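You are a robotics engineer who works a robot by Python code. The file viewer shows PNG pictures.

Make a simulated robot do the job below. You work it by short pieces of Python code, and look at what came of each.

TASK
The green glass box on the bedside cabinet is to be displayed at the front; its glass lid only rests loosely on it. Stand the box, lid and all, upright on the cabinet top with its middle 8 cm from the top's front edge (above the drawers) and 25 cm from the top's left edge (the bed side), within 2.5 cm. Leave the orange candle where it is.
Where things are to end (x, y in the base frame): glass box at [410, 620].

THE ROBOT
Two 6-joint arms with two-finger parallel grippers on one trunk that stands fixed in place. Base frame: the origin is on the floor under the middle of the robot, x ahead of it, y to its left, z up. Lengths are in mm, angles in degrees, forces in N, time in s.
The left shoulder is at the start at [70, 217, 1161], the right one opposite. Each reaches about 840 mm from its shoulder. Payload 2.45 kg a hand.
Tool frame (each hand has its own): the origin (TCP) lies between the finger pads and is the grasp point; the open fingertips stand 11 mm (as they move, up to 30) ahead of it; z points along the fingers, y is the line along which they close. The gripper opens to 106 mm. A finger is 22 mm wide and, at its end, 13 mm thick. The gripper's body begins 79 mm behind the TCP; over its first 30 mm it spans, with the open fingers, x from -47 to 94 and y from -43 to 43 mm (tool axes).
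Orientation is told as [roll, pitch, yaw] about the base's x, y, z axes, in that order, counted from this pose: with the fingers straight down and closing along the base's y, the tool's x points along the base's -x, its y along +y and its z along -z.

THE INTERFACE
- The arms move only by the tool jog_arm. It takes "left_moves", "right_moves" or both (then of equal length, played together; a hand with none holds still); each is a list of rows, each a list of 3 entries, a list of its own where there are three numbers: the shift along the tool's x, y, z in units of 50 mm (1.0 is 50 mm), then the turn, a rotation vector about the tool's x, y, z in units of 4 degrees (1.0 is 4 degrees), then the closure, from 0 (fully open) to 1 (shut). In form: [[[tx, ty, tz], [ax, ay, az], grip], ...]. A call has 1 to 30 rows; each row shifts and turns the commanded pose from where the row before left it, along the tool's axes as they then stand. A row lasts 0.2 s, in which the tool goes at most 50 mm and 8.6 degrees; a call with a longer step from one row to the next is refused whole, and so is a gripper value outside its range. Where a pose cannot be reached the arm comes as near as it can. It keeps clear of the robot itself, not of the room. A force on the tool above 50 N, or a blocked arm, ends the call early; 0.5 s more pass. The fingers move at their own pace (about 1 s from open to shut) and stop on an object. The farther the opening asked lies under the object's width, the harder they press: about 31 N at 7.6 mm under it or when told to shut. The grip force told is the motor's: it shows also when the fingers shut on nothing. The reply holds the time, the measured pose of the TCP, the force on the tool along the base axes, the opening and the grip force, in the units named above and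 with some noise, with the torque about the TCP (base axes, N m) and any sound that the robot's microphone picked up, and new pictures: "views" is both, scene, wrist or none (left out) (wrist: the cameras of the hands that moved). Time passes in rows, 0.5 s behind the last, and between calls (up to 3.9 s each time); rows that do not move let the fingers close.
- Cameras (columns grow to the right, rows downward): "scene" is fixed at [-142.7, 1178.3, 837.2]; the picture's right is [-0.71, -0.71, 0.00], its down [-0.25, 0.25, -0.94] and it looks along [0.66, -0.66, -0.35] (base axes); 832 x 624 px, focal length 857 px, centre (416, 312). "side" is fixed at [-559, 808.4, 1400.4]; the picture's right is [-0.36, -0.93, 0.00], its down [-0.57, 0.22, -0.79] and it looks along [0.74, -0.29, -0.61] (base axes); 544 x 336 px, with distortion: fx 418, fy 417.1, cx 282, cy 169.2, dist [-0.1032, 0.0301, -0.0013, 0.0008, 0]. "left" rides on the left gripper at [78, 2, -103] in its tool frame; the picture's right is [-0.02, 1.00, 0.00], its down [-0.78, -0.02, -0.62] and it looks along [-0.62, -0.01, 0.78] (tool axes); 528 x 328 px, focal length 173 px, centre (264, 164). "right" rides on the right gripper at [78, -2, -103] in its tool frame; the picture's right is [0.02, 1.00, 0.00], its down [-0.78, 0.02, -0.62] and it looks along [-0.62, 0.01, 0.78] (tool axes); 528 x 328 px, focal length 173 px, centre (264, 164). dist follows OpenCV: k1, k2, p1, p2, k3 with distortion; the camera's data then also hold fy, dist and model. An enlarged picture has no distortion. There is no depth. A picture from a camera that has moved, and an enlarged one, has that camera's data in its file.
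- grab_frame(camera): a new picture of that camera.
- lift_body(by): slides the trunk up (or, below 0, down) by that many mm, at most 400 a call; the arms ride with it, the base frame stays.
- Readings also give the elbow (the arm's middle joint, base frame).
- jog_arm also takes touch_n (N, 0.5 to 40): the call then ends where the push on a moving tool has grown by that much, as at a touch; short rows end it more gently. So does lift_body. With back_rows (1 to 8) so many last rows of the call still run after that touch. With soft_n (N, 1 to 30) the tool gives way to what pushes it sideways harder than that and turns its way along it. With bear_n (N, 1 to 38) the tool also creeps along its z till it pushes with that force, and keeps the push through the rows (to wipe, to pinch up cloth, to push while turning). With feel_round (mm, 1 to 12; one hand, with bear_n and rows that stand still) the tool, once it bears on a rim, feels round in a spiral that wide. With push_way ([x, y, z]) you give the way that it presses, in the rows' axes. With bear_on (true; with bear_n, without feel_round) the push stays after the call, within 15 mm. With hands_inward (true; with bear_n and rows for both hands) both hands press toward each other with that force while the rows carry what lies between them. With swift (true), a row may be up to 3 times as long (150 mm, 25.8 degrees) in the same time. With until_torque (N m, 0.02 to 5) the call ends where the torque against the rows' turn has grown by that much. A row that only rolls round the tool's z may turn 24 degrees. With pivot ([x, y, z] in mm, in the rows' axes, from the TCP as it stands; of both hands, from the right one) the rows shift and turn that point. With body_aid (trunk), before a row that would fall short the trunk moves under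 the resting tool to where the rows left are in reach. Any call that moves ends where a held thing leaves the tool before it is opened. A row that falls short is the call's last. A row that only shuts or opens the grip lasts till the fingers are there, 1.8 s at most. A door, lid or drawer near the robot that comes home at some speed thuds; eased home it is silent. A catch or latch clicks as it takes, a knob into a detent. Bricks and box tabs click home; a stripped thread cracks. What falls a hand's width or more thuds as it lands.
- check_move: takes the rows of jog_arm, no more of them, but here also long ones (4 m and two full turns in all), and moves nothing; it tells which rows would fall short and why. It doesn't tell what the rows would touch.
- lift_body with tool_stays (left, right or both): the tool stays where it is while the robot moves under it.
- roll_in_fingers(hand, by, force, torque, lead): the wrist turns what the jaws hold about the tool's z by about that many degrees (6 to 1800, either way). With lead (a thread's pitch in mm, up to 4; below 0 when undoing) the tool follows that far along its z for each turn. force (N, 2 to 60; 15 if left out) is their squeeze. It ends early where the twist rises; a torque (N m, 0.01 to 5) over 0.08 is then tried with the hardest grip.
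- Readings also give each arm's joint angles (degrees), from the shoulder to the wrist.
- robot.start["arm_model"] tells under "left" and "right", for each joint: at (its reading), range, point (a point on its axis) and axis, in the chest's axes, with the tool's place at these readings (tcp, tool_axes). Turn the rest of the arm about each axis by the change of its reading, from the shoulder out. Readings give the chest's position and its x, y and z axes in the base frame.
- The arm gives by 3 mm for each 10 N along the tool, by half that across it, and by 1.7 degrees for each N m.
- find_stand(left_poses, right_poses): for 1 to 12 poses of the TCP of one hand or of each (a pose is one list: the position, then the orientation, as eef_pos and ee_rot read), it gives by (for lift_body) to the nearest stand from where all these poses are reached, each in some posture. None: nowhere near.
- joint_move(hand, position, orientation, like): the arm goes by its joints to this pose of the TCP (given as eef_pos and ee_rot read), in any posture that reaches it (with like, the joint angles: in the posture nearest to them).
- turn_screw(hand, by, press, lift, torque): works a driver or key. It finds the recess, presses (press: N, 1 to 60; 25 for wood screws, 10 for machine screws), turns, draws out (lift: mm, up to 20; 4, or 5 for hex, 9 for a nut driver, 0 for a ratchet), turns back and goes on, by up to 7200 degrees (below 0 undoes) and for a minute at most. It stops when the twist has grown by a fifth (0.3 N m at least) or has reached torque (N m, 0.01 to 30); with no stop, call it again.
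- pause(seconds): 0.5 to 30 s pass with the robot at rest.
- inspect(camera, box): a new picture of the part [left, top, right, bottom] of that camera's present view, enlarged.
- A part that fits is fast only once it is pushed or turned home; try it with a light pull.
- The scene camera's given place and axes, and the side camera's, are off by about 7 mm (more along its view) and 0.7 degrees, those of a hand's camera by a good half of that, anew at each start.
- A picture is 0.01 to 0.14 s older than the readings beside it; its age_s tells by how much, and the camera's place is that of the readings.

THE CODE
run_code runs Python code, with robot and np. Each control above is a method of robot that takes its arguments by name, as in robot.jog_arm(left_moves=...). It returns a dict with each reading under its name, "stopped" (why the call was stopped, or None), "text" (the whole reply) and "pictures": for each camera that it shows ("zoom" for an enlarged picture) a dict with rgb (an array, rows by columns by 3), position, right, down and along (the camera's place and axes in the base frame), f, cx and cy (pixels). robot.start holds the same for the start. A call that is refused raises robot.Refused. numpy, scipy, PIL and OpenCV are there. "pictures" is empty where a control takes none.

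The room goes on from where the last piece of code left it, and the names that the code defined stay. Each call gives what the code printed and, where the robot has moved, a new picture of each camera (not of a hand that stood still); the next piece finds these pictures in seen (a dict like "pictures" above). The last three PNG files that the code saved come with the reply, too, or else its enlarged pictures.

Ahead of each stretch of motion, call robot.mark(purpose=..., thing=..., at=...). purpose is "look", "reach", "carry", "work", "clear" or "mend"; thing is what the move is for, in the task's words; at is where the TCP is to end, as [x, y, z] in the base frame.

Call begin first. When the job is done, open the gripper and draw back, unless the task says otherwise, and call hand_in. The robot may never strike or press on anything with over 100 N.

Request:
begin()

```text
The code runs in /workdir/runs/start0.
t: 0.0
left_eef_pos: [331.9, 505.7, 700.4]
left_ee_rot: [-0.2, 0.1, 0.0]
left_wrist_force: [0.1, -0.5, -0.3]
left_moment: [-0.01, -0.02, 0.02]
left_finger_gap: 106.2
left_grip_force: 0.0
left_joint angles: [-38.9, 84.8, 0.0, 96.6, 79.6, -51.9, 8.3]
left_elbow: [74.0, 511.5, 1125.5]
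right_eef_pos: [640.8, -216.3, 774.7]
right_ee_rot: [-0.1, 0.1, -0.1]
right_wrist_force: [0.1, -0.8, -0.6]
right_moment: [0.01, 0.0, 0.01]
right_finger_gap: 106.3
right_grip_force: 0.0
right_joint angles: [49.1, 0.0, 0.0, 47.0, 0.0, -96.0, 0.0]
right_elbow: [313.4, -215.1, 988.2]
trunk travel left (down, up): [-634.0, 306.0]
chest position: [3.1, 1.6, 1160.0]
chest axes: [[1.0, 0.0, -0.0028], [0.0, 1.0, -0.0014], [0.0028, 0.0014, 1.0]]
at 0 s; pictures: scene, right, left, side
```

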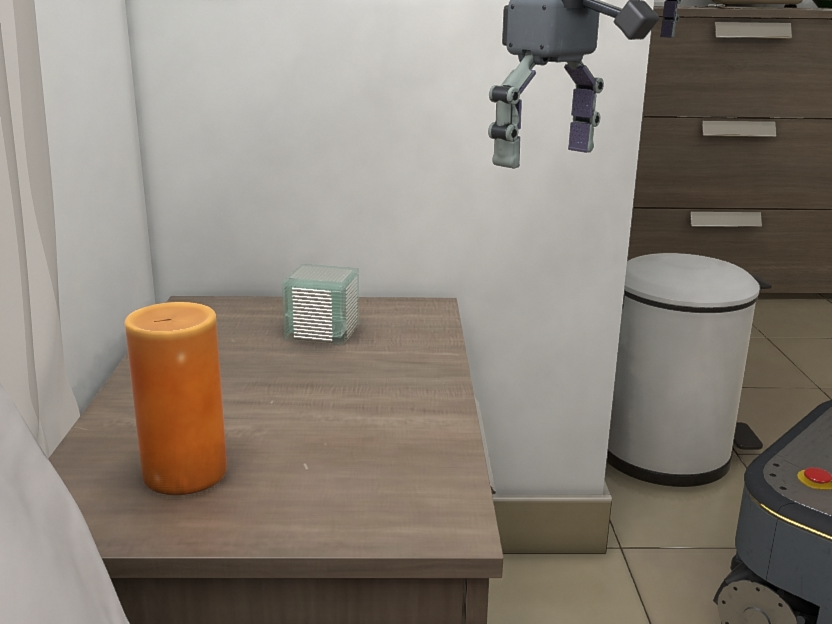

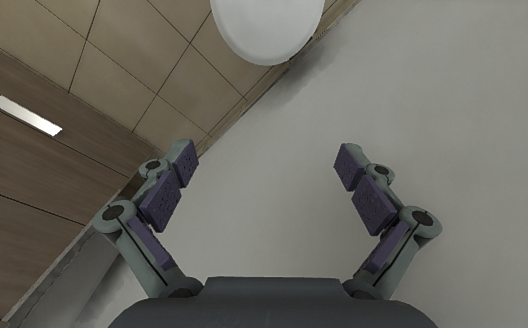

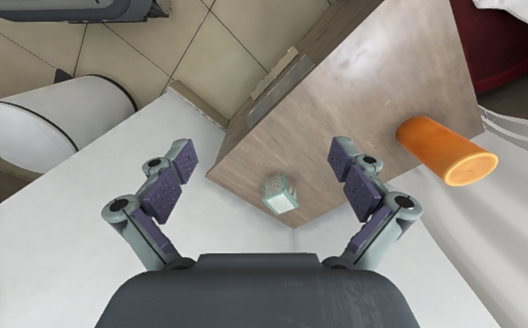

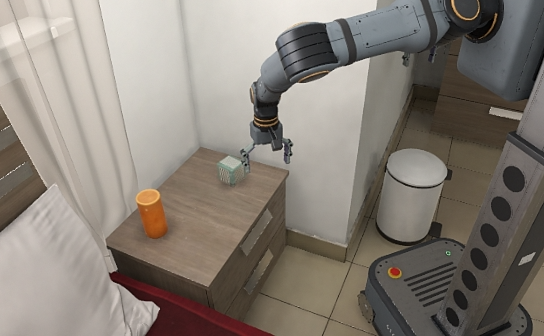

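```python
from PIL import Image
import json
S=robot.start
print(S.keys())
for k,v in S['pictures'].items():
    print(k,{a:b for a,b in v.items() if a!='rgb'})
def save(p,name): Image.fromarray(np.asarray(p['rgb']).astype('uint8')).save(name)
z1=robot.inspect(camera='scene',box=[262,245,382,355])['pictures']['zoom']
z2=robot.inspect(camera='left',box=[240,160,320,225])['pictures']['zoom']
z3=robot.inspect(camera='side',box=[195,140,275,200])['pictures']['zoom']
for i,z in enumerate([z1,z2,z3]):
    print({a:b for a,b in z.items() if a!='rgb'}, z['rgb'].shape); save(z,f'z{i+1}.png')
```

```text
dict_keys(['stopped', 'text', 't', 'left_eef_pos', 'left_ee_rot', 'left_wrist_force', 'left_moment', 'left_finger_gap', 'left_grip_force', 'left_joint angles', 'left_elbow', 'right_eef_pos', 'right_ee_rot', 'right_wrist_force', 'right_moment', 'right_finger_gap', 'right_grip_force', 'right_joint angles', 'right_elbow', 'trunk travel left (down, up)', 'chest position', 'chest axes', 'pictures', 'arm_model'])
scene {'position': array([-142.7, 1178.3,  837.2]), 'right': array([-0.7089, -0.7053,  0.    ]), 'down': array([-0.2482,  0.2495, -0.936 ]), 'along': array([ 0.6602, -0.6636, -0.3519]), 'f': 857.2, 'cx': 416.0, 'cy': 312.0, 'age_s': 0.025}
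right {'position': array([ 563.5, -216.8,  877.8]), 'right': array([-0.022 ,  0.9998, -0.0027]), 'down': array([0.7846, 0.019 , 0.6197]), 'along': array([ 0.6196,  0.0115, -0.7849]), 'f': 173.4, 'cx': 264.0, 'cy': 164.0, 'age_s': 0.049}
left {'position': array([252.7, 508.7, 803.7]), 'right': array([ 0.0215,  0.9998, -0.001 ]), 'down': array([ 0.7848, -0.0163,  0.6196]), 'along': array([ 0.6194, -0.0141, -0.7849]), 'f': 173.4, 'cx': 264.0, 'cy': 164.0, 'age_s': 0.049}
side {'position': array([-559. ,  808.4, 1400.4]), 'right': array([-0.3634, -0.9316,  0.    ]), 'down': array([-0.5686,  0.2218, -0.7921]), 'along': array([ 0.738 , -0.2879, -0.6104]), 'f': 418.0, 'cx': 282.0, 'cy': 169.2, 'fy': 417.1, 'dist': array([-0.1032,  0.0301, -0.0013,  0.0008,  0.    ]), 'model': 'radial', 'age_s': 0.04}
{'position': array([-142.7, 1178.3,  837.2]), 'right': array([-0.7089, -0.7053,  0.    ]), 'down': array([-0.2482,  0.2495, -0.936 ]), 'along': array([ 0.6602, -0.6636, -0.3519]), 'f': 4862.7, 'cx': 949.2, 'cy': 380.1, 'age_s': 0.025} (624, 832, 3)
{'position': array([252.7, 508.7, 803.7]), 'right': array([ 0.0215,  0.9998, -0.001 ]), 'down': array([ 0.7848, -0.0163,  0.6196]), 'along': array([ 0.6194, -0.0141, -0.7849]), 'f': 875.1, 'cx': 183.3, 'cy': 20.2, 'age_s': 0.049} (328, 528, 3)
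{'position': array([-559. ,  808.4, 1400.4]), 'right': array([-0.3634, -0.9316,  0.    ]), 'down': array([-0.5686,  0.2218, -0.7921]), 'along': array([ 0.738 , -0.2879, -0.6104]), 'f': 2301.3, 'cx': 532.1, 'cy': 161.7, 'age_s': 0.04} (333, 544, 3)
at 0 s; pictures: z1.png, z2.png, z3.png
```

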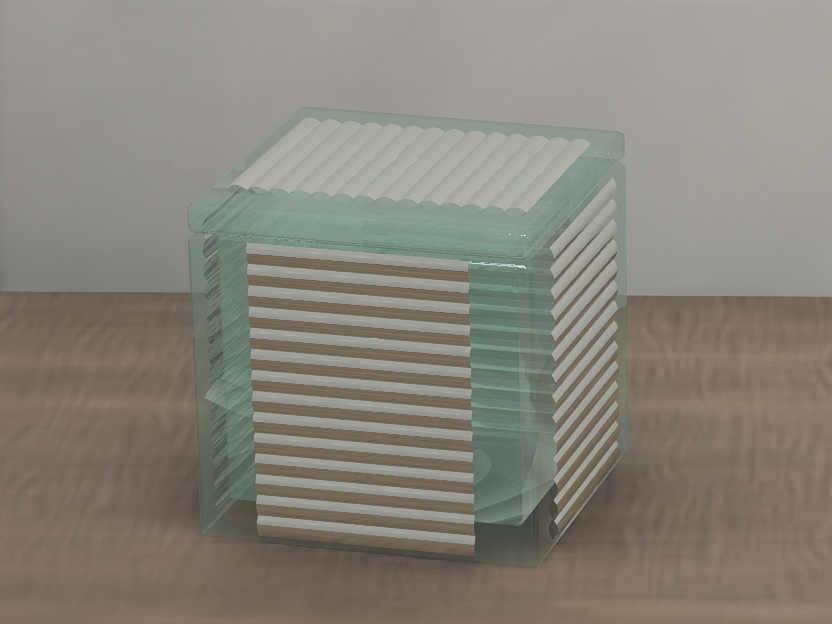

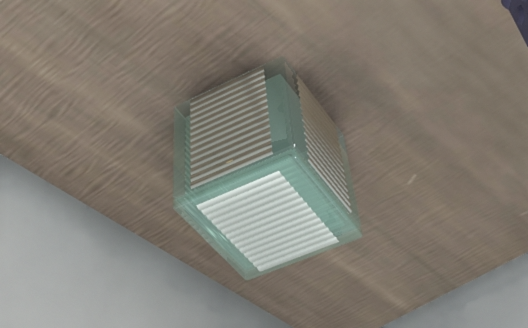

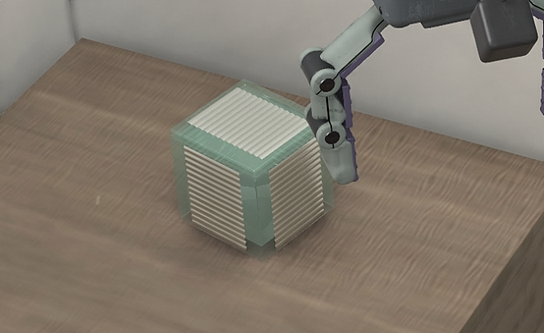

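```python
import cv2
def ray(p,u,v):
    if 'dist' in p and p.get('dist') is not None:
        K=np.array([[p['f'],0,p['cx']],[0,p['fy'],p['cy']],[0,0,1]])
        x,y=cv2.undistortPoints(np.array([[[u,v]]],float),K,np.array(p['dist'])).ravel()
    else:
        x,y=(u-p['cx'])/p['f'],(v-p['cy'])/p['f']
    d=np.array(p['along'])+x*np.array(p['right'])+y*np.array(p['down'])
    return np.array(p['position'],float),d/np.linalg.norm(d)
def tri(*obs):
    A=np.zeros((3,3));b=np.zeros(3);R=[ray(*o) for o in obs]
    for o,d in R:
        M=np.eye(3)-np.outer(d,d);A+=M;b+=M@o
    X=np.linalg.solve(A,b)
    return X.round(1),[round(float(np.linalg.norm(np.cross(X-o,d))),1) for o,d in R]
def onz(p,u,v,z):
    o,d=ray(p,u,v);return (o+d*(z-o[2])/d[2]).round(1)
def proj(p,X):
    d=np.array(X,float)-p['position'];z=d@p['along']
    return np.array([p['cx']+p['f']*(d@p['right'])/z,p['cy']+p['f']*(d@p['down'])/z])
print('A',tri((z1,189,205),(z2,361,236),(z3,171,131)))
print('B',tri((z1,535,228),(z2,296,150),(z3,256,170)))
print('C',tri((z1,624,132),(z2,174,205)))
print('D',tri((z1,301,106),(z2,247,280),(z3,245,80)))
print('Bb',tri((z1,540,567),(z2,286,60),(z3,260,260)))
print('Ab',tri((z1,203,535),(z2,346,135),(z3,181,219)))
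print('Cb',tri((z1,629,450),(z2,176,108),(z3,333,203)))
P=S['pictures']
print('far front corner',tri((P['scene'],457,298),(P['left'],206,176),(P['side'],289,171)))
print('far back corner',tri((P['scene'],170,296),(P['left'],294,229),(P['side'],200,147)))
print('near front corner',tri((P['scene'],502,559),(P['side'],208,287)))
z4=robot.inspect(camera='side',box=[90,120,330,330])['pictures']['zoom'];save(z4,'z4.png')
z5=robot.inspect(camera='scene',box=[460,0,680,180])['pictures']['zoom'];save(z5,'z5.png')
z6=robot.inspect(camera='left',box=[180,0,528,240])['pictures']['zoom'];save(z6,'z6.png')
print(S['arm_model']['left'])
```

```text
A (array([649. , 597.1, 503.8]), [11.6, 5.3, 7.7])
B (array([582.2, 557.8, 505.6]), [11.9, 8.1, 6.1])
C (array([626.1, 498.7, 503.7]), [9.1, 9.1])
D (array([689.8, 535.7, 502.3]), [11.9, 5.2, 7.9])
Bb (array([584. , 559.5, 431.1]), [9.9, 5.7, 5.7])
Ab (array([647. , 598.8, 430.4]), [11.9, 6.3, 8.0])
Cb (array([626.2, 496.2, 427.8]), [10.8, 7.6, 5.1])
far front corner (array([604.2, 330.4, 425.8]), [13.5, 9.2, 4.7])
far back corner (array([890.2, 614.4, 427. ]), [13.4, 6.4, 8.1])
near front corner (array([194.2, 741.6, 424.6]), [5.2, 5.2])
{'at': [-38.94, 84.84, 0.0, 96.58, 79.61, -51.87, 8.34], 'range': [[-66.0, 170.0], [-23.0, 147.0], [0.0, 0.0], [2.0, 144.0], [-164.0, 164.0], [-115.0, 55.0], [-172.0, 172.0]], 'point': [[66.7, 146.1, 0.8], [66.7, 215.1, 0.9], [61.7, 304.0, -5.2], [73.0, 511.5, -38.1], [154.5, 529.1, -105.6], [325.7, 504.3, -240.3], [326.0, 504.4, -295.3]], 'axis': [[0.0, -1.0, -0.0014], [0.7796, 0.0009, -0.6263], [0.0, 0.0, 0.0], [-0.6238, -0.0889, -0.7765], [-0.7809, 0.1133, 0.6143], [-0.1453, -0.9894, -0.0023], [-0.0043, -0.0016, 1.0]], 'slides': [False, False, False, False, False, False, False], 'tcp': [326.7, 504.7, -457.3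], 'tool_axes': [[-1.0, 0.0002, -0.0043], [0.0001, 1.0, 0.0016], [0.0043, 0.0016, -1.0]]}
at 0 s; pictures: z4.png, z5.png, z6.png
```

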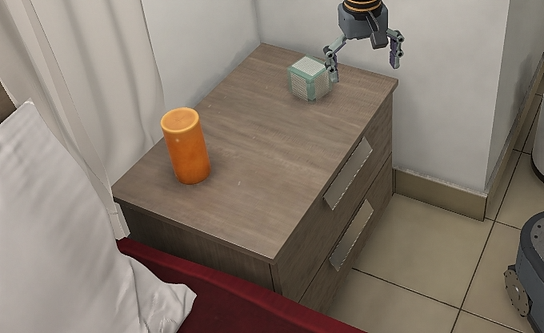

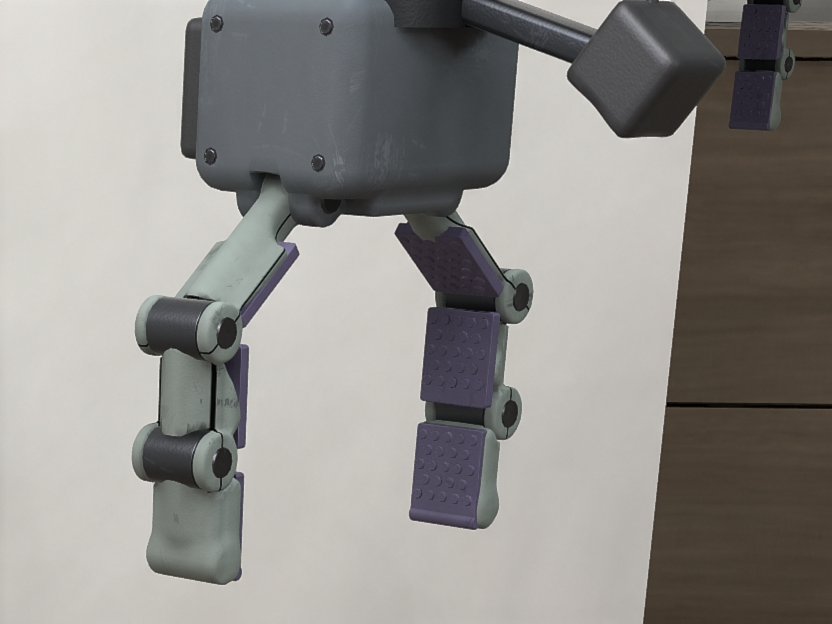

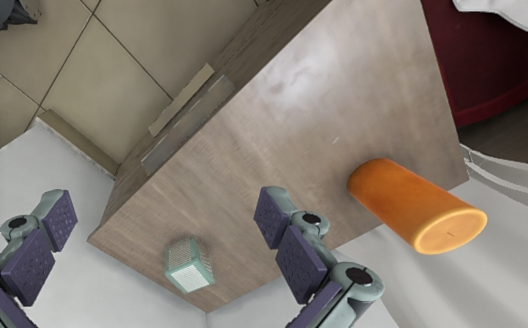

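```python
from scipy.optimize import least_squares
from scipy.spatial.transform import Rotation as Rot
R0=np.diag([-1.,1,-1])
def Rtool(rpy): return Rot.from_euler('xyz',rpy,degrees=True).as_matrix()@R0
def rpy_of(R): return Rot.from_matrix(R@R0.T).as_euler('xyz',degrees=True)
def adj(p,d):
    q=dict(p);Rm=Rot.from_rotvec(np.radians(d[3:6])).as_matrix()
    q['position']=np.array(p['position'])+d[:3]
    for k in('right','down','along'):q[k]=Rm@np.array(p[k])
    return q
def err(p,u,v,X):
    o,d=ray(p,u,v);w=X-o;e=w-d*(w@d)
    return np.array([e@p['right'],e@p['down']])
def boxpts(b,zt):
    cx,cy,yaw,a,c,h=b;u=np.array([np.cos(np.radians(yaw)),np.sin(np.radians(yaw)),0]);v=np.array([-u[1],u[0],0]);o=np.array([cx,cy,zt])
    D={}
    for n,(i,j) in dict(A=(1,1),B=(-1,1),C=(-1,-1),D=(1,-1)).items():
        D[n+'b']=o+i*u*a/2+j*v*c/2;D[n]=D[n+'b']+[0,0,h]
    return D
def tabpts(t):
    x,y,z,yaw,W,Dp=t;n=np.array([np.cos(np.radians(yaw)),np.sin(np.radians(yaw)),0]);r=np.array([n[1],-n[0],0]);o=np.array([x,y,z])
    return dict(FL=o,FR=o+r*W,BR=o+r*W+n*Dp,BL=o+n*Dp,T=o+r*250+n*80)
obs=[('scene',z1,'A',188,203),('scene',z1,'B',535,228),('scene',z1,'C',625,131),('scene',z1,'D',301,106),('scene',z1,'Bb',540,567),('scene',z1,'Ab',203,535),('scene',z1,'Cb',629,450),
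('left',z2,'A',361,236),('left',z2,'B',296,150),('left',z2,'C',174,207),('left',z2,'D',247,280),('left',z2,'Bb',286,60),('left',z2,'Ab',346,135),('left',z2,'Cb',176,108),
('side',z3,'A',171,131),('side',z3,'B',256,170),('side',z3,'D',245,80),('side',z3,'Bb',260,260),('side',z3,'Ab',181,219),
('scene',P['scene'],'FR',457,298),('left',z6,'FR',87,240),('side',z4,'FR',398,80),
('scene',P['scene'],'BR',170,296),('left',z6,'BR',208,313),('side',z4,'BR',262,43),
('scene',P['scene'],'FL',503,559),('side',z4,'FL',272,260),('side',z4,'BL',108,190),('left',z6,'BL',469,179),
('scene',z5,'tipR',442,524)]
Rl=Rtool(S['left_ee_rot']);pl=np.array(S['left_eef_pos'])
fixed={'tipR':pl+Rl@[0,-53,11]}
ci={'scene':0,'left':1,'side':2}
def res(x):
    cams=x[:18].reshape(3,6);t=x[18:24];b=x[24:30]
    pts={**tabpts(t),**boxpts(b,t[2]),**fixed}
    r=[err(adj(p,cams[ci[c]]),u,v,pts[n])/1.2 for c,p,n,u,v in obs]
    r+=[cams[0,:3]/6,cams[0,3:]/.5,cams[2,:3]/6,cams[2,3:]/.5,cams[1,:3]/3,cams[1,3:]/.3]
    return np.concatenate(r)
x0=np.r_[np.zeros(18),194,741,426,45,580,400,637,548,33,75,75,75]
sol=least_squares(res,x0);x=sol.x
np.set_printoptions(suppress=True,precision=2,linewidth=150)
print(x[:18].reshape(3,6),x[18:24],x[24:],tabpts(x[18:24])['T'],sol.cost)
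print(np.sqrt(np.diag(np.linalg.inv(sol.jac.T@sol.jac)))[18:])
print(res(x)[:2*len(obs)].reshape(-1,2).T)
for th in (0,15,20,25,30,35,40):
    r=robot.find_stand(left_poses=[[637,548,478,0,-th,33],[600,524,560,0,-th,33],[630,548,530,0,-th,33],[410,620,478,0,-th,45],[370,580,580,0,-th,45]])
    print(th,r['text'])
z7=robot.inspect(camera='scene',box=[275,265,325,305])['pictures']['zoom'];save(z7,'z7.png')
z8=robot.inspect(camera='scene',box=[325,260,375,300])['pictures']['zoom'];save(z8,'z8.png')
```

```text
[[ 2.08 -5.61 -0.19 -0.51  0.64 -0.81]
 [ 0.72  1.96  1.1   0.05  0.04  0.22]
 [ 1.89  0.14  6.05 -0.11  0.26  0.24]] [176.4  743.36 443.05  44.88 569.29 388.09] [613.52 549.09  32.04  72.7   70.23  72.93] [409.49 622.66 443.05] 26.882299518309317
[2.31 2.82 2.72 0.21 3.5  2.42 3.67 3.04 0.48 0.82 0.93 0.78]
[[ 0.16 -0.87 -0.3   0.17 -0.76  0.03 -0.46  1.13  0.38  0.21  0.21 -1.16 -1.14 -0.23 -0.08 -0.52  0.09  1.56  0.04  0.75 -0.06 -0.83  1.14  0.93
   1.19  0.52  0.69 -2.48 -0.17 -0.21]
 [ 0.39  1.    0.03 -0.07 -0.12 -0.19 -0.71 -0.22  1.93  0.09 -0.1  -1.93 -0.14 -0.61 -0.48  1.19 -0.5   0.59 -0.47  0.33  0.55  0.43 -0.15  0.04
  -0.3  -0.2  -2.63  1.96  0.67 -0.36]]
0 by: None
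15 by: None
20 by: None
25 by: None
30 by: None
35 by: None
40 by: None
at 0 s; pictures: scene, side, z7.png, z8.png
```

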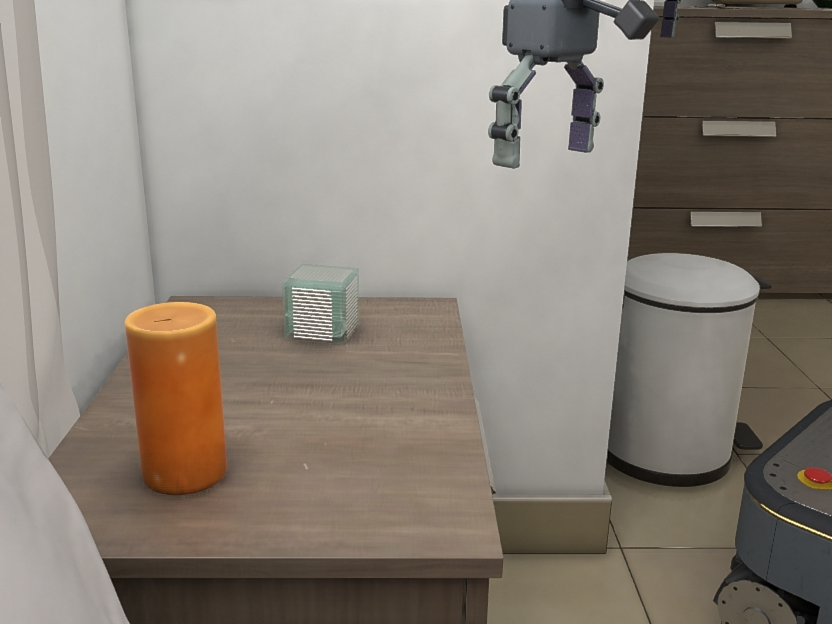

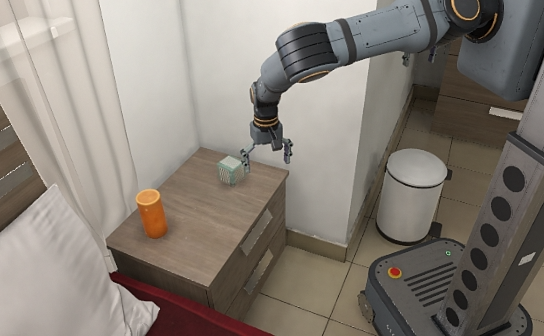

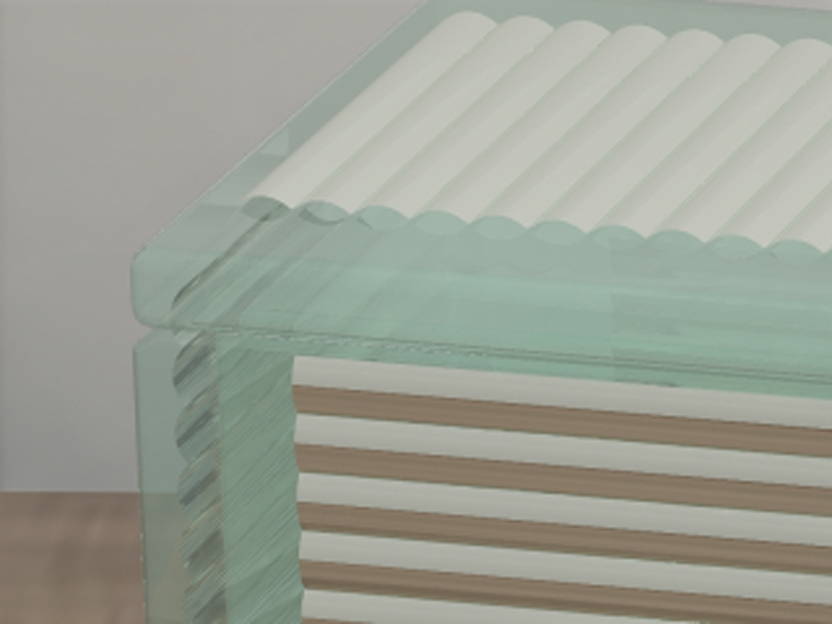

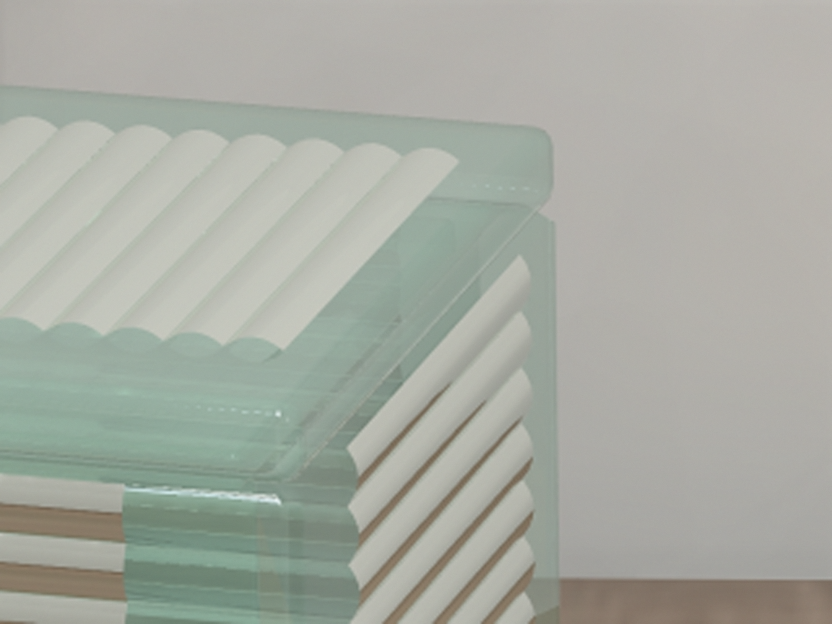

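```python
xba=x.copy()
M=S['arm_model']['left']
rng=np.array(M['range']);q0=np.array(M['at'])
def fk(q):
    R=np.eye(3);t=np.zeros(3);pts=[]
    for i in range(7):
        a=np.array(M['axis'][i]);p=np.array(M['point'][i]);pts.append(R@p+t)
        Ri=Rot.from_rotvec(a*np.radians(q[i]-q0[i])).as_matrix()
        t=R@(p-Ri@p)+t;R=R@Ri
    return R@np.array(M['tcp'])+t,R@np.array(M['tool_axes']).T,pts
Cp=np.array(S['chest position']);Ca=np.array(S['chest axes']).T
idx=[0,1,3,4,5,6]
def ik(pos,rpy,dz,qi=q0):
    p=Ca.T@(np.array(pos)-Cp-[0,0,dz]);R=Ca.T@Rtool(rpy)
    def f(y):
        q=np.zeros(7);q[idx]=y;a,b,_=fk(q)
        return np.r_[a-p,200*Rot.from_matrix(b@R.T).as_rotvec()]
    s=least_squares(f,np.clip(np.array(qi)[idx],rng[idx,0]+.1,rng[idx,1]-.1),bounds=(rng[idx,0],rng[idx,1]))
    q=np.zeros(7);q[idx]=s.x
    return q,np.linalg.norm(s.fun),Ca@fk(q)[2][3]+Cp+[0,0,dz]
for th in (15,20,25,30,35,40,45):
    r=robot.find_stand(left_poses=[[614,548,488,0,-th,32]])
    r2=robot.find_stand(left_poses=[[410,620,488,0,-th,45]])
    print(th,r['text'],r2['text'])
    for dz in (-200,-250,-300,-350,-400):
        a=ik([614,548,488],[0,-th,32],dz);b=ik([410,620,488],[0,-th,45],dz)
        print('  ',dz,a[0].round(),round(a[1]),a[2].round(),'|',b[0].round(),round(b[1]),b[2].round())
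```

```text
15 by: -400.0 by: -200.0
   -200 [ 55.  28.   0.  11.  16. -53.   3.] 11 [302. 358. 835.] | [ -5.  57.   0.  71.  52. -61.  31.] 0 [ 84. 467. 798.]
   -250 [ 52.  30.   0.  24.  17. -66.   5.] 0 [292. 365. 777.] | [-13.  69.   0.  79.  62. -61.  38.] 0 [ 75. 494. 798.]
   -300 [ 48.  32.   0.  40.  19. -77.   8.] 0 [276. 376. 713.] | [-28.  90.   0.  83.  82. -51.  44.] 4 [ 96. 514. 846.]
   -350 [-66. 143.   0.  59. 158. -34.  12.] 18 [300. 395. 880.] | [-19.  90.   0.  83.  83. -63.  41.] 18 [ 98. 514. 801.]
   -400 [-65. 145.   0.  51. 161. -45.   9.] 0 [303. 389. 834.] | [-10.  90.   0.  82.  82. -73.  39.] 27 [ 99. 514. 755.]
20 by: -400.0 by: -200.0
   -200 [ 54.  28.   0.  11.  16. -49.   3.] 1 [301. 357. 832.] | [-11.  59.   0.  75.  50. -55.  37.] 0 [ 70. 473. 806.]
   -250 [ 42.  31.   0.  39.  19. -66.   9.] 0 [263. 370. 741.] | [-21.  74.   0.  83.  61. -53.  46.] 0 [ 68. 502. 821.]
   -300 [ 41.  34.   0.  50.  21. -75.  11.] 0 [254. 381. 691.] | [-29.  90.   0.  85.  75. -49.  50.] 12 [ 96. 514. 846.]
   -350 [-66. 143.   0.  61. 155. -29.  15.] 9 [299. 395. 880.] | [-20.  90.   0.  85.  77. -60.  46.] 28 [ 98. 514. 800.]
   -400 [-61. 143.   0.  60. 153. -36.  15.] 0 [292. 396. 850.] | [-11.  90.   0.  84.  78. -71.  43.] 37 [ 99. 514. 755.]
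25 by: -400.0 by: -200.0
   -200 [ 40.  29.   0.  33.  18. -53.   9.] 0 [260. 361. 780.] | [-16.  61.   0.  79.  46. -50.  44.] 0 [ 58. 476. 812.]
   -250 [ 35.  32.   0.  48.  20. -64.  13.] 0 [240. 374. 721.] | [-29.  79.   0.  87.  57. -44.  56.] 0 [ 68. 509. 846.]
   -300 [ 35.  35.   0.  57.  22. -72.  15.] 0 [233. 386. 676.] | [-31.  90.   0.  88.  67. -46.  58.] 19 [ 95. 514. 845.]
   -350 [-66. 143.   0.  63. 150. -24.  20.] 1 [299. 396. 880.] | [-22.  90.   0.  88.  70. -58.  53.] 36 [ 97. 514. 799.]
   -400 [-58. 141.   0.  67. 143. -29.  23.] 0 [282. 403. 860.] | [-12.  90.   0.  87.  73. -70.  49.] 47 [ 99. 514. 754.]
30 by: -500.0 by: -200.0
   -200 [ 33.  29.   0.  42.  18. -50.  13.] 0 [237. 363. 760.] | [-20.  61.   0.  82.  39. -45.  52.] 0 [ 49. 478. 817.]
   -250 [ 30.  33.   0.  55.  20. -60.  16.] 0 [221. 377. 708.] | [-38.  86.   0.  90.  49. -36.  72.] 0 [ 80. 514. 876.]
   -300 [ 29.  36.   0.  63.  22. -68.  18.] 0 [215. 390. 664.] | [-33.  90.   0.  91.  56. -44.  68.] 25 [ 95. 514. 844.]
   -350 [ 31.  38.   0.  69.  24. -75.  19.] 0 [215. 401. 625.] | [-24.  90.   0.  91.  62. -57.  61.] 44 [ 97. 514. 799.]
   -400 [-55. 140.   0.  72. 128. -22.  36.] 0 [273. 409. 866.] | [-14.  90.   0.  90.  66. -68.  55.] 55 [ 99. 514. 753.]
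35 by: -500.0 by: -200.0
   -200 [ 28.  30.   0.  48.  17. -46.  17.] 0 [218. 364. 746.] | [-23.  61.   0.  84.  30. -41.  61.] 0 [ 41. 478. 817.]
   -250 [ 25.  33.   0.  59.  18. -55.  19.] 0 [203. 379. 697.] | [-44.  90.   0.  92.  35. -32.  90.] 1 [ 91. 514. 890.]
   -300 [ 25.  36.   0.  68.  21. -63.  21.] 0 [197. 393. 655.] | [-36.  90.   0.  94.  44. -43.  80.] 29 [ 94. 514. 843.]
   -350 [ 26.  39.   0.  73.  23. -70.  22.] 0 [198. 406. 617.] | [-26.  90.   0.  94.  52. -55.  71.] 49 [ 96. 514. 797.]
   -400 [-53. 138.   0.  77. 106. -18.  57.] 0 [265. 415. 869.] | [-16.  90.   0.  94.  58. -67.  63.] 62 [ 98. 514. 752.]
40 by: -500.0 by: -200.0
   -200 [ 24.  30.   0.  51.  14. -42.  21.] 0 [203. 363. 736.] | [-25.  60.   0.  86.  20. -38.  69.] 0 [ 34. 475. 814.]
   -250 [ 21.  33.   0.  63.  16. -51.  23.] 0 [188. 379. 689.] | [-47.  90.   0.  94.  21. -34. 104.] 1 [ 90. 514. 889.]
   -300 [ 21.  37.   0.  71.  19. -58.  25.] 0 [182. 395. 648.] | [-39.  90.   0.  96.  30. -44.  94.] 30 [ 93. 514. 842.]
   -350 [ 22.  40.   0.  77.  21. -65.  26.] 0 [182. 409. 611.] | [-29.  90.   0.  98.  40. -55.  83.] 53 [ 96. 514. 796.]
   -400 [-52. 137.   0.  81.  76. -16.  84.] 0 [259. 421. 869.] | [-19.  90.   0.  98.  48. -66.  73.] 68 [ 98. 514. 751.]
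45 by: -400.0 by: -200.0
   -200 [ 21.  29.   0.  54.  10. -36.  25.] 0 [190. 362. 729.] | [-26.  58.   0.  87.   8. -37.  77.] 0 [ 27. 470. 807.]
   -250 [ 18.  33.   0.  66.  13. -45.  27.] 0 [175. 379. 682.] | [-44.  83.   0.  95.  10. -37. 106.] 0 [ 67. 512. 865.]
   -300 [ 17.  37.   0.  74.  16. -53.  28.] 0 [168. 396. 642.] | [-43.  90.   0.  98.  17. -45. 106.] 29 [ 92. 514. 840.]
   -350 [ 18.  41.   0.  80.  19. -60.  29.] 0 [167. 412. 606.] | [-34.  90.   0. 101.  27. -56.  95.] 54 [ 94. 514. 794.]
   -400 [-52. 135.   0.  85.  49. -18. 110.] 0 [255. 425. 867.] | [-23.  90.   0. 102.  36. -66.  84.] 71 [ 97. 514. 749.]
at 0 s; pictures: scene, side
```

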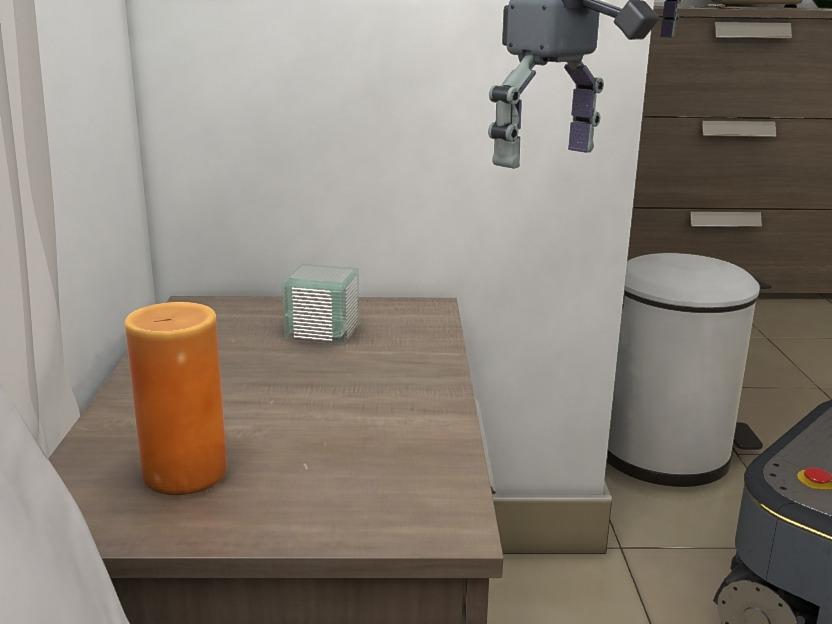

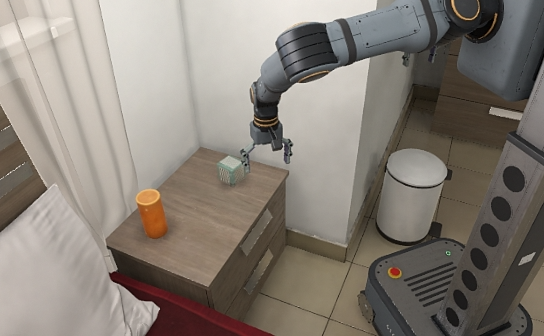

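```python
from scipy.spatial.transform import Slerp
def rows_from(poses,grips):
    rows=[]
    for (p0,Ra),(p1,Rb),g in zip(poses[:-1],poses[1:],grips):
        rows.append([list(map(float,Ra.T@(p1-p0)/50)),list(map(float,np.degrees(Rot.from_matrix(Ra.T@Rb).as_rotvec())/4)),float(g)])
    return rows
def bez(ctrl,s):
    c=[np.array(k,float) for k in ctrl]
    while len(c)>1:c=[a*(1-s)+b*s for a,b in zip(c[:-1],c[1:])]
    return c[0]
def path(ctrl,Ra,Rb,n):
    sl=Slerp([0,1],Rot.from_matrix([Ra,Rb]));out=[]
    for i in range(n+1):
        t=i/n;s=min(1,t*t*(3-2*t));out.append((bez(ctrl,s),sl(s).as_matrix()))
    return out
th=30
for dz in (-170,-185,-200):
    up=np.array([0,0,-dz])
    Rg=Rtool([0,-th,32]);Rp=Rtool([0,-th,45])
    G=np.array([614,548,490.]);T=np.array([410,621,490.]);u=np.array([np.cos(np.radians(32)),np.sin(np.radians(32)),0])
    pre=G-85*u+[0,0,35]
    ps=path([pl,pre+up],Rl,Rg,10)+path([pre+up,G+up],Rg,Rg,3)[1:]+path([G+up,G+up+[0,0,50],T+up+[0,0,50],T+up],Rg,Rp,10)[1:]+path([T+up,T+up+[-20,-20,60]],Rp,Rp,3)[1:]
    print(dz,robot.check_move(left_moves=rows_from(ps,[0]*30))['text'])
    q=q0
    for p,Rm in ps[::2]:
        q,e,el=ik(p-up,rpy_of(Rm),dz,q);print('   ',(p-up).round(),q.round(),round(e),el.round())
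print('wall right',onz(P['right'],210,145,0),onz(P['right'],350,10,0))
print('bin',tri((adj(P['scene'],xba[:6]),692,275),(adj(P['side'],xba[12:18]),415,165)))
print('candle',onz(adj(P['scene'],xba[:6]),184,472,443))
print('wall corner',onz(adj(P['scene'],xba[:6]),606,553,0))
```

```text
-170 left hand would fall short: row 26 (row 26: the arm can't take that pose from this posture; short by 9.0 mm and 0.0 degrees; the last pose is in reach with the trunk moved by 50.0 mm; with body_aid the robot looks for a place from which the rows are in reach)
    [332. 506. 530.] [-34.  79.   0.  96.  76. -57.   7.] 0 [ 63. 509. 927.]
    [354. 505. 530.] [-27.  72.   0.  95.  68. -62.   9.] 0 [ 54. 499. 893.]
    [406. 505. 528.] [-15.  59.   0.  91.  54. -66.  14.] 0 [ 59. 472. 835.]
    [468. 504. 527.] [ -4.  47.   0.  86.  39. -66.  20.] 0 [ 86. 435. 787.]
    [520. 503. 526.] [  5.  38.   0.  80.  26. -62.  26.] 0 [118. 401. 760.]
    [542. 503. 525.] [  8.  35.   0.  77.  21. -60.  28.] 0 [134. 387. 753.]
    [595. 536. 499.] [ 27.  29.   0.  48.  18. -50.  16.] 0 [214. 362. 772.]
    [614. 548. 494.] [ 37.  28.   0.  33.  17. -44.  11.] 0 [251. 356. 797.]
    [590. 557. 515.] [ 27.  32.   0.  50.  19. -53.  18.] 0 [210. 373. 777.]
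    [512. 584. 528.] [  7.  44.   0.  70.  29. -56.  30.] 0 [124. 422. 780.]
    [434. 612. 515.] [-13.  56.   0.  79.  37. -47.  44.] 0 [ 62. 463. 821.]
    [410. 621. 494.] [-16.  56.   0.  77.  36. -44.  47.] 0 [ 52. 462. 820.]
    [405. 616. 506.] [-20.  59.   0.  81.  37. -44.  52.] 0 [ 46. 473. 838.]
    [390. 601. 550.] [-46.  90.   0.  94.  41. -33.  87.] 2 [ 90. 514. 969.]
-185 left hand would fall short: row 25, 26 (row 25: the arm can't take that pose from this posture; short by 4.0 mm and 0.0 degrees; the last pose is in reach with the trunk moved by 50.0 mm; with body_aid the robot looks for a place from which the rows are in reach)
    [332. 506. 515.] [-34.  79.   0.  96.  76. -57.   7.] 0 [ 63. 509. 912.]
    [354. 505. 516.] [-27.  72.   0.  95.  69. -62.   9.] 0 [ 55. 500. 881.]
    [406. 505. 519.] [-15.  61.   0.  92.  55. -66.  15.] 0 [ 59. 476. 826.]
    [468. 504. 522.] [ -4.  49.   0.  88.  40. -67.  21.] 0 [ 85. 440. 778.]
    [520. 503. 524.] [  4.  40.   0.  82.  27. -64.  27.] 0 [116. 407. 750.]
    [542. 503. 525.] [  8.  36.   0.  79.  22. -62.  29.] 0 [132. 393. 742.]
    [595. 536. 499.] [ 26.  30.   0.  52.  19. -53.  17.] 0 [208. 367. 757.]
    [614. 548. 494.] [ 34.  29.   0.  39.  18. -48.  13.] 0 [241. 360. 776.]
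    [590. 557. 515.] [ 26.  33.   0.  53.  20. -55.  19.] 0 [204. 378. 763.]
    [512. 584. 528.] [  6.  45.   0.  73.  30. -57.  32.] 0 [121. 429. 771.]
    [434. 612. 515.] [-15.  59.   0.  81.  39. -48.  46.] 0 [ 60. 473. 821.]
    [410. 621. 494.] [-18.  59.   0.  80.  38. -44.  50.] 0 [ 50. 472. 821.]
    [405. 616. 506.] [-23.  64.   0.  84.  39. -44.  55.] 0 [ 46. 483. 842.]
    [390. 601. 550.] [-44.  90.   0.  94.  43. -36.  84.] 11 [ 91. 514. 955.]
-200 left hand would fall short: row 25, 26 (row 25: the arm can't take that pose from this posture; short by 17.0 mm and 0.0 degrees; the last pose is in reach with the trunk moved by 50.0 mm; with body_aid the robot looks for a place from which the rows are in reach)
    [332. 506. 500.] [-34.  79.   0.  96.  76. -57.   7.] 0 [ 63. 509. 897.]
    [354. 505. 503.] [-28.  73.   0.  95.  69. -61.   9.] 0 [ 56. 501. 870.]
    [406. 505. 509.] [-16.  62.   0.  93.  57. -66.  15.] 0 [ 59. 479. 818.]
    [468. 504. 516.] [ -5.  50.   0.  89.  41. -67.  22.] 0 [ 84. 446. 769.]
    [520. 503. 522.] [  4.  41.   0.  84.  28. -66.  28.] 0 [115. 413. 740.]
    [542. 503. 525.] [  8.  38.   0.  82.  23. -64.  30.] 0 [130. 399. 731.]
    [595. 536. 499.] [ 25.  31.   0.  56.  19. -56.  18.] 0 [203. 372. 742.]
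    [614. 548. 494.] [ 32.  30.   0.  44.  18. -52.  14.] 0 [233. 364. 758.]
    [590. 557. 515.] [ 25.  34.   0.  57.  21. -58.  20.] 0 [200. 383. 749.]
    [512. 584. 528.] [  5.  47.   0.  75.  32. -59.  33.] 0 [117. 436. 763.]
    [434. 612. 515.] [-17.  63.   0.  84.  41. -48.  49.] 0 [ 59. 482. 824.]
    [410. 621. 494.] [-21.  63.   0.  83.  40. -44.  53.] 0 [ 49. 482. 825.]
    [405. 616. 506.] [-26.  69.   0.  87.  41. -43.  60.] 0 [ 49. 494. 851.]
    [390. 601. 550.] [-41.  90.   0.  95.  46. -39.  81.] 20 [ 92. 514. 941.]
wall right [1120.4 -527.9    0. ] [505.6 105.3   0. ]
bin (array([ 501.2, -188.5,  379.1]), [5.2, 5.2])
candle [447.5 845.1 443. ]
wall corner [427.  133.5   0. ]
at 0 s; pictures: scene, side
```

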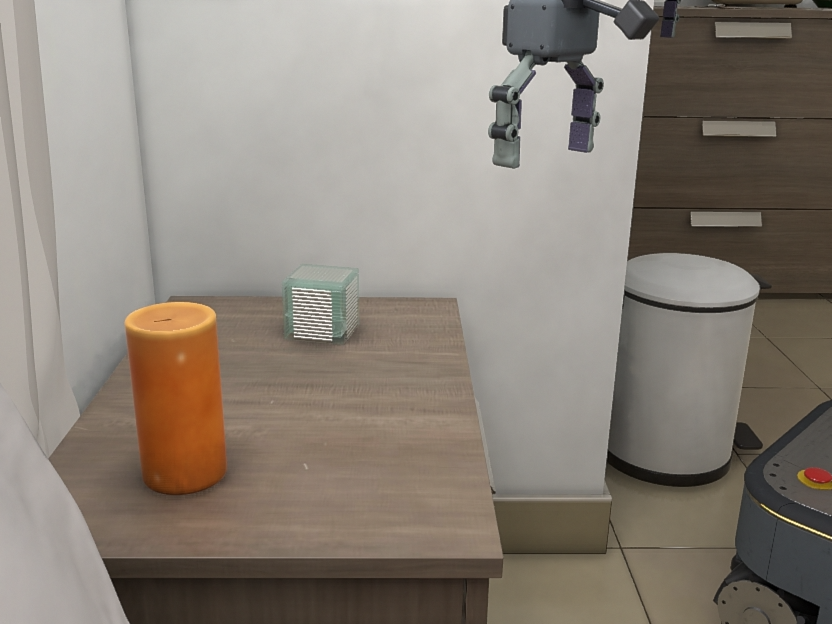

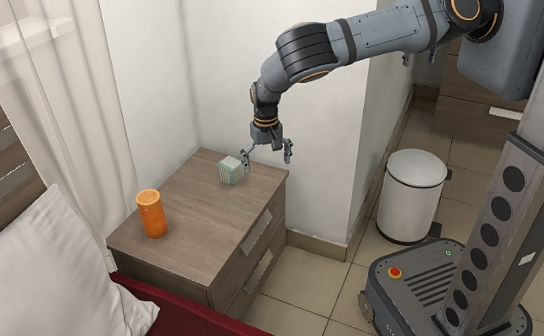

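```python
def show(r):
    print({k:r[k] for k in ('t','stopped','left_eef_pos','left_ee_rot','left_wrist_force','left_moment','left_finger_gap','left_grip_force','left_joint angles','chest position') if k in r})
G=np.array([614,548,490.]);pre=G-80*u+[0,0,35]
robot.mark(purpose='reach',thing='green glass box',at=[614,548,490])
r=robot.lift_body(by=-175);show(r)
if not r['stopped']:
    p=np.array(r['left_eef_pos']);Rc=Rtool(r['left_ee_rot'])
    r=robot.jog_arm(left_moves=rows_from(path([p,pre],Rc,Rg,10),[0]*10),views='both');show(r)
    w1=robot.inspect(camera='left',box=[184,90,344,230])['pictures']['zoom'];save(w1,'w1.png')
    s1=robot.inspect(camera='scene',box=[260,190,480,355])['pictures']['zoom'];save(s1,'s1.png')
    print({a:b for a,b in w1.items() if a!='rgb'})
```

```text
{'t': 2.7, 'stopped': None, 'left_eef_pos': [330.6, 506.4, 525.2], 'left_ee_rot': [-0.2, 0.1, 0.0], 'left_wrist_force': [-0.2, -0.5, -0.2], 'left_moment': [-0.03, 0.04, -0.01], 'left_finger_gap': 106.2, 'left_grip_force': 0.1, 'left_joint angles': [-38.9, 85.0, 0.0, 96.6, 79.8, -51.9, 8.4], 'chest position': [2.4, 1.3, 986.1]}
{'t': 6.0, 'stopped': None, 'left_eef_pos': [542.5, 504.6, 527.0], 'left_ee_rot': [0.2, -30.0, 32.0], 'left_wrist_force': [1.1, -0.4, -0.4], 'left_moment': [0.01, -0.03, -0.04], 'left_finger_gap': 106.2, 'left_grip_force': 0.1, 'left_joint angles': [7.8, 35.8, 0.0, 78.3, 21.1, -61.2, 29.2], 'chest position': [3.5, 1.9, 985.1]}
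{'position': array([442.1, 442.9, 578. ]), 'right': array([-0.52,  0.86,  0.02]), 'down': array([0.32, 0.18, 0.93]), 'along': array([ 0.79,  0.48, -0.37]), 'f': 406.3, 'cx': 264.0, 'cy': 173.4, 'age_s': 0.034}
at 6 s; pictures: scene, right, left, side, w1.png, s1.png
```

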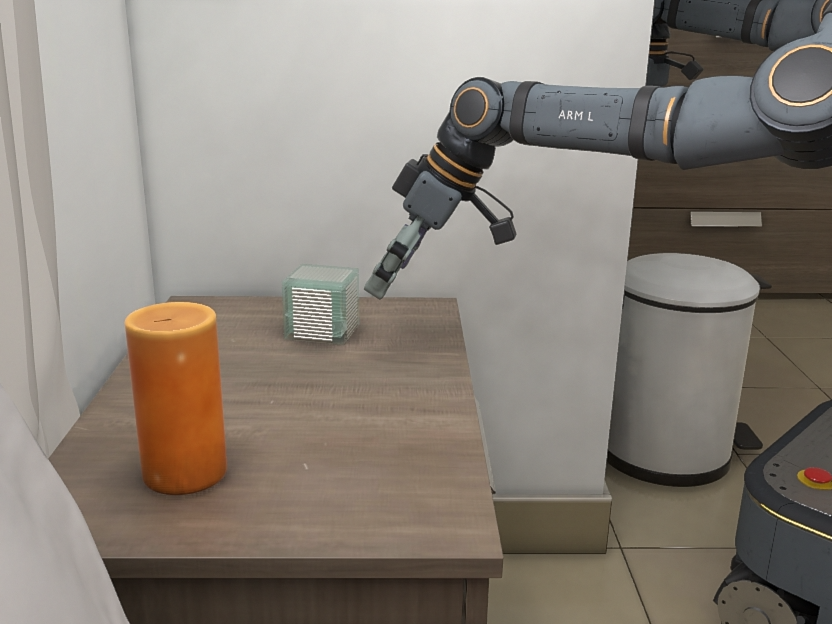

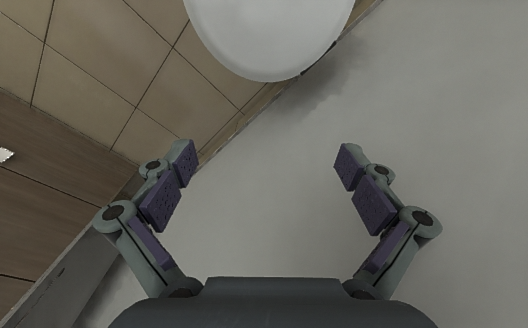

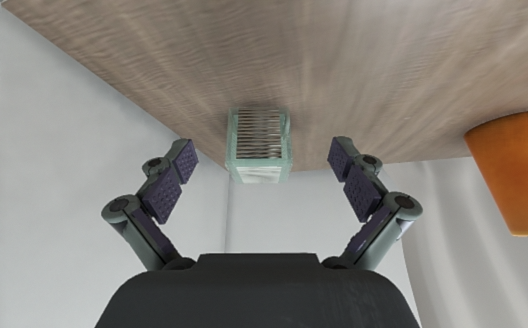

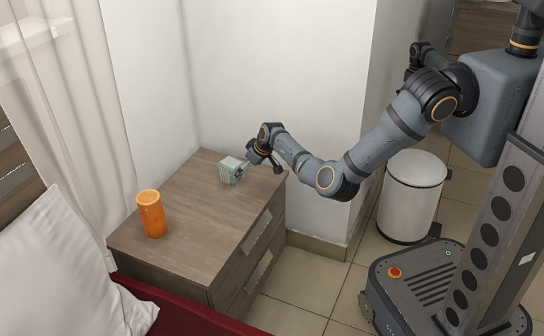

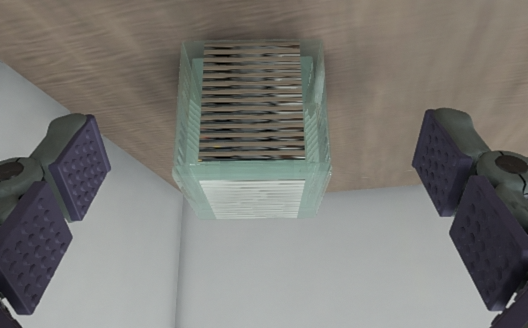

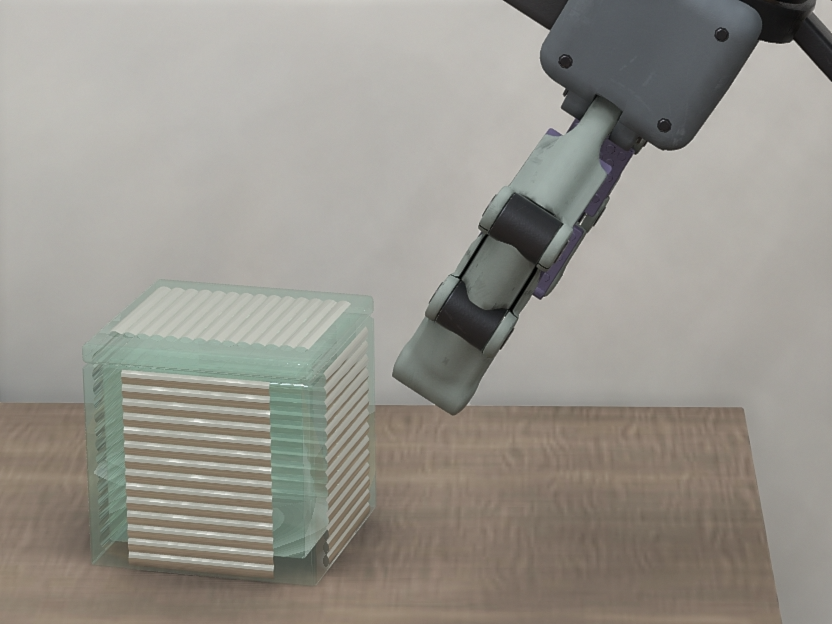

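```python
p1=np.array(r['left_eef_pos']);R1=Rtool(r['left_ee_rot'])
obs2=obs+[('left2',w1,'Cb',182,41),('left2',w1,'Bb',323,39),('left2',w1,'C',171,175),('left2',w1,'B',333,174),('left2',w1,'D',197,219),('left2',w1,'A',317,217),
 ('left2',w1,'f1',93,115),('left2',w1,'f2',111,169),('left2',w1,'f3',427,110),('left2',w1,'f4',412,164),('scene',s1,'f5',424,396)]
fixed.update(f1=p1+R1@[11,-53,11],f2=p1+R1@[-11,-53,11],f3=p1+R1@[11,53,11],f4=p1+R1@[-11,53,11],f5=p1+R1@[0,61,11])
def res2(x):
    cams=x[:18].reshape(3,6);t=x[18:24];b=x[24:30];Q=R1@Rl.T
    cs={'scene':cams[0],'left':cams[1],'side':cams[2],'left2':np.r_[Q@cams[1,:3],Q@cams[1,3:]]}
    pts={**tabpts(t),**boxpts(b,t[2]),**fixed}
    r=[err(adj(p,cs[c]),u_,v,pts[n])/(0.7 if c=='left2' else 1.2) for c,p,n,u_,v in obs2]
    r+=[cams[0,:3]/6,cams[0,3:]/.6,cams[2,:3]/6,cams[2,3:]/.6,cams[1,:3]/3,cams[1,3:]/.35]
    return np.concatenate(r)
sol=least_squares(res2,xba);xb=sol.x
print(xb[:18].reshape(3,6),xb[18:24],xb[24:],tabpts(xb[18:24])['T'],sol.cost)
print(res2(xb)[2*len(obs):2*len(obs2)].reshape(-1,2).T)
```

```text
[[ 2.9  -2.97  0.29 -0.53  0.74 -0.92]
 [-0.18  2.07 -1.04 -0.18 -0.23 -0.05]
 [ 0.42  0.44  6.94 -0.13  0.24  0.16]] [178.15 741.77 439.94  44.8  572.24 390.09] [617.39 546.06  31.8   73.03  71.35  73.11] [411.09 620.76 439.94] 31.731537161241995
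[[-0.4  -0.1   0.22  0.49  1.47 -0.57  0.16  0.07 -0.29  0.01 -0.1 ]
 [-0.05 -0.67  0.78 -0.38 -0.06 -0.03 -0.03 -0.04 -0.62 -0.07 -0.3 ]]
at 6 s; pictures: none, as the robot has not moved
```

```python
G=np.array([617.4,546.0,487])-2*u;Rg=Rtool([0,-30,31.8])
rows=rows_from(path([p1,G-22*u+[0,0,25],G],R1,Rg,8),[0]*8)
print(robot.check_move(left_moves=rows)['text'])
robot.mark(purpose='reach',thing='green glass box',at=[float(v) for v in G.round()])
r=robot.jog_arm(left_moves=rows);show(r)
s2=robot.inspect(camera='scene',box=[240,190,460,355])['pictures']['zoom'];save(s2,'s2.png')
w2=robot.inspect(camera='left',box=[114,70,414,280])['pictures']['zoom'];save(w2,'w2.png')
```

```text
every row is in reach
{'t': 8.4, 'stopped': None, 'left_eef_pos': [617.8, 546.9, 487.3], 'left_ee_rot': [0.1, -29.8, 31.4], 'left_wrist_force': [-0.6, -0.1, -0.8], 'left_moment': [0.02, 0.0, 0.01], 'left_finger_gap': 106.2, 'left_grip_force': 0.0, 'left_joint angles': [37.2, 27.7, 0.0, 32.2, 17.4, -44.3, 10.1], 'chest position': [3.9, 1.8, 985.1]}
at 8 s; pictures: scene, left, side, s2.png, w2.png
```

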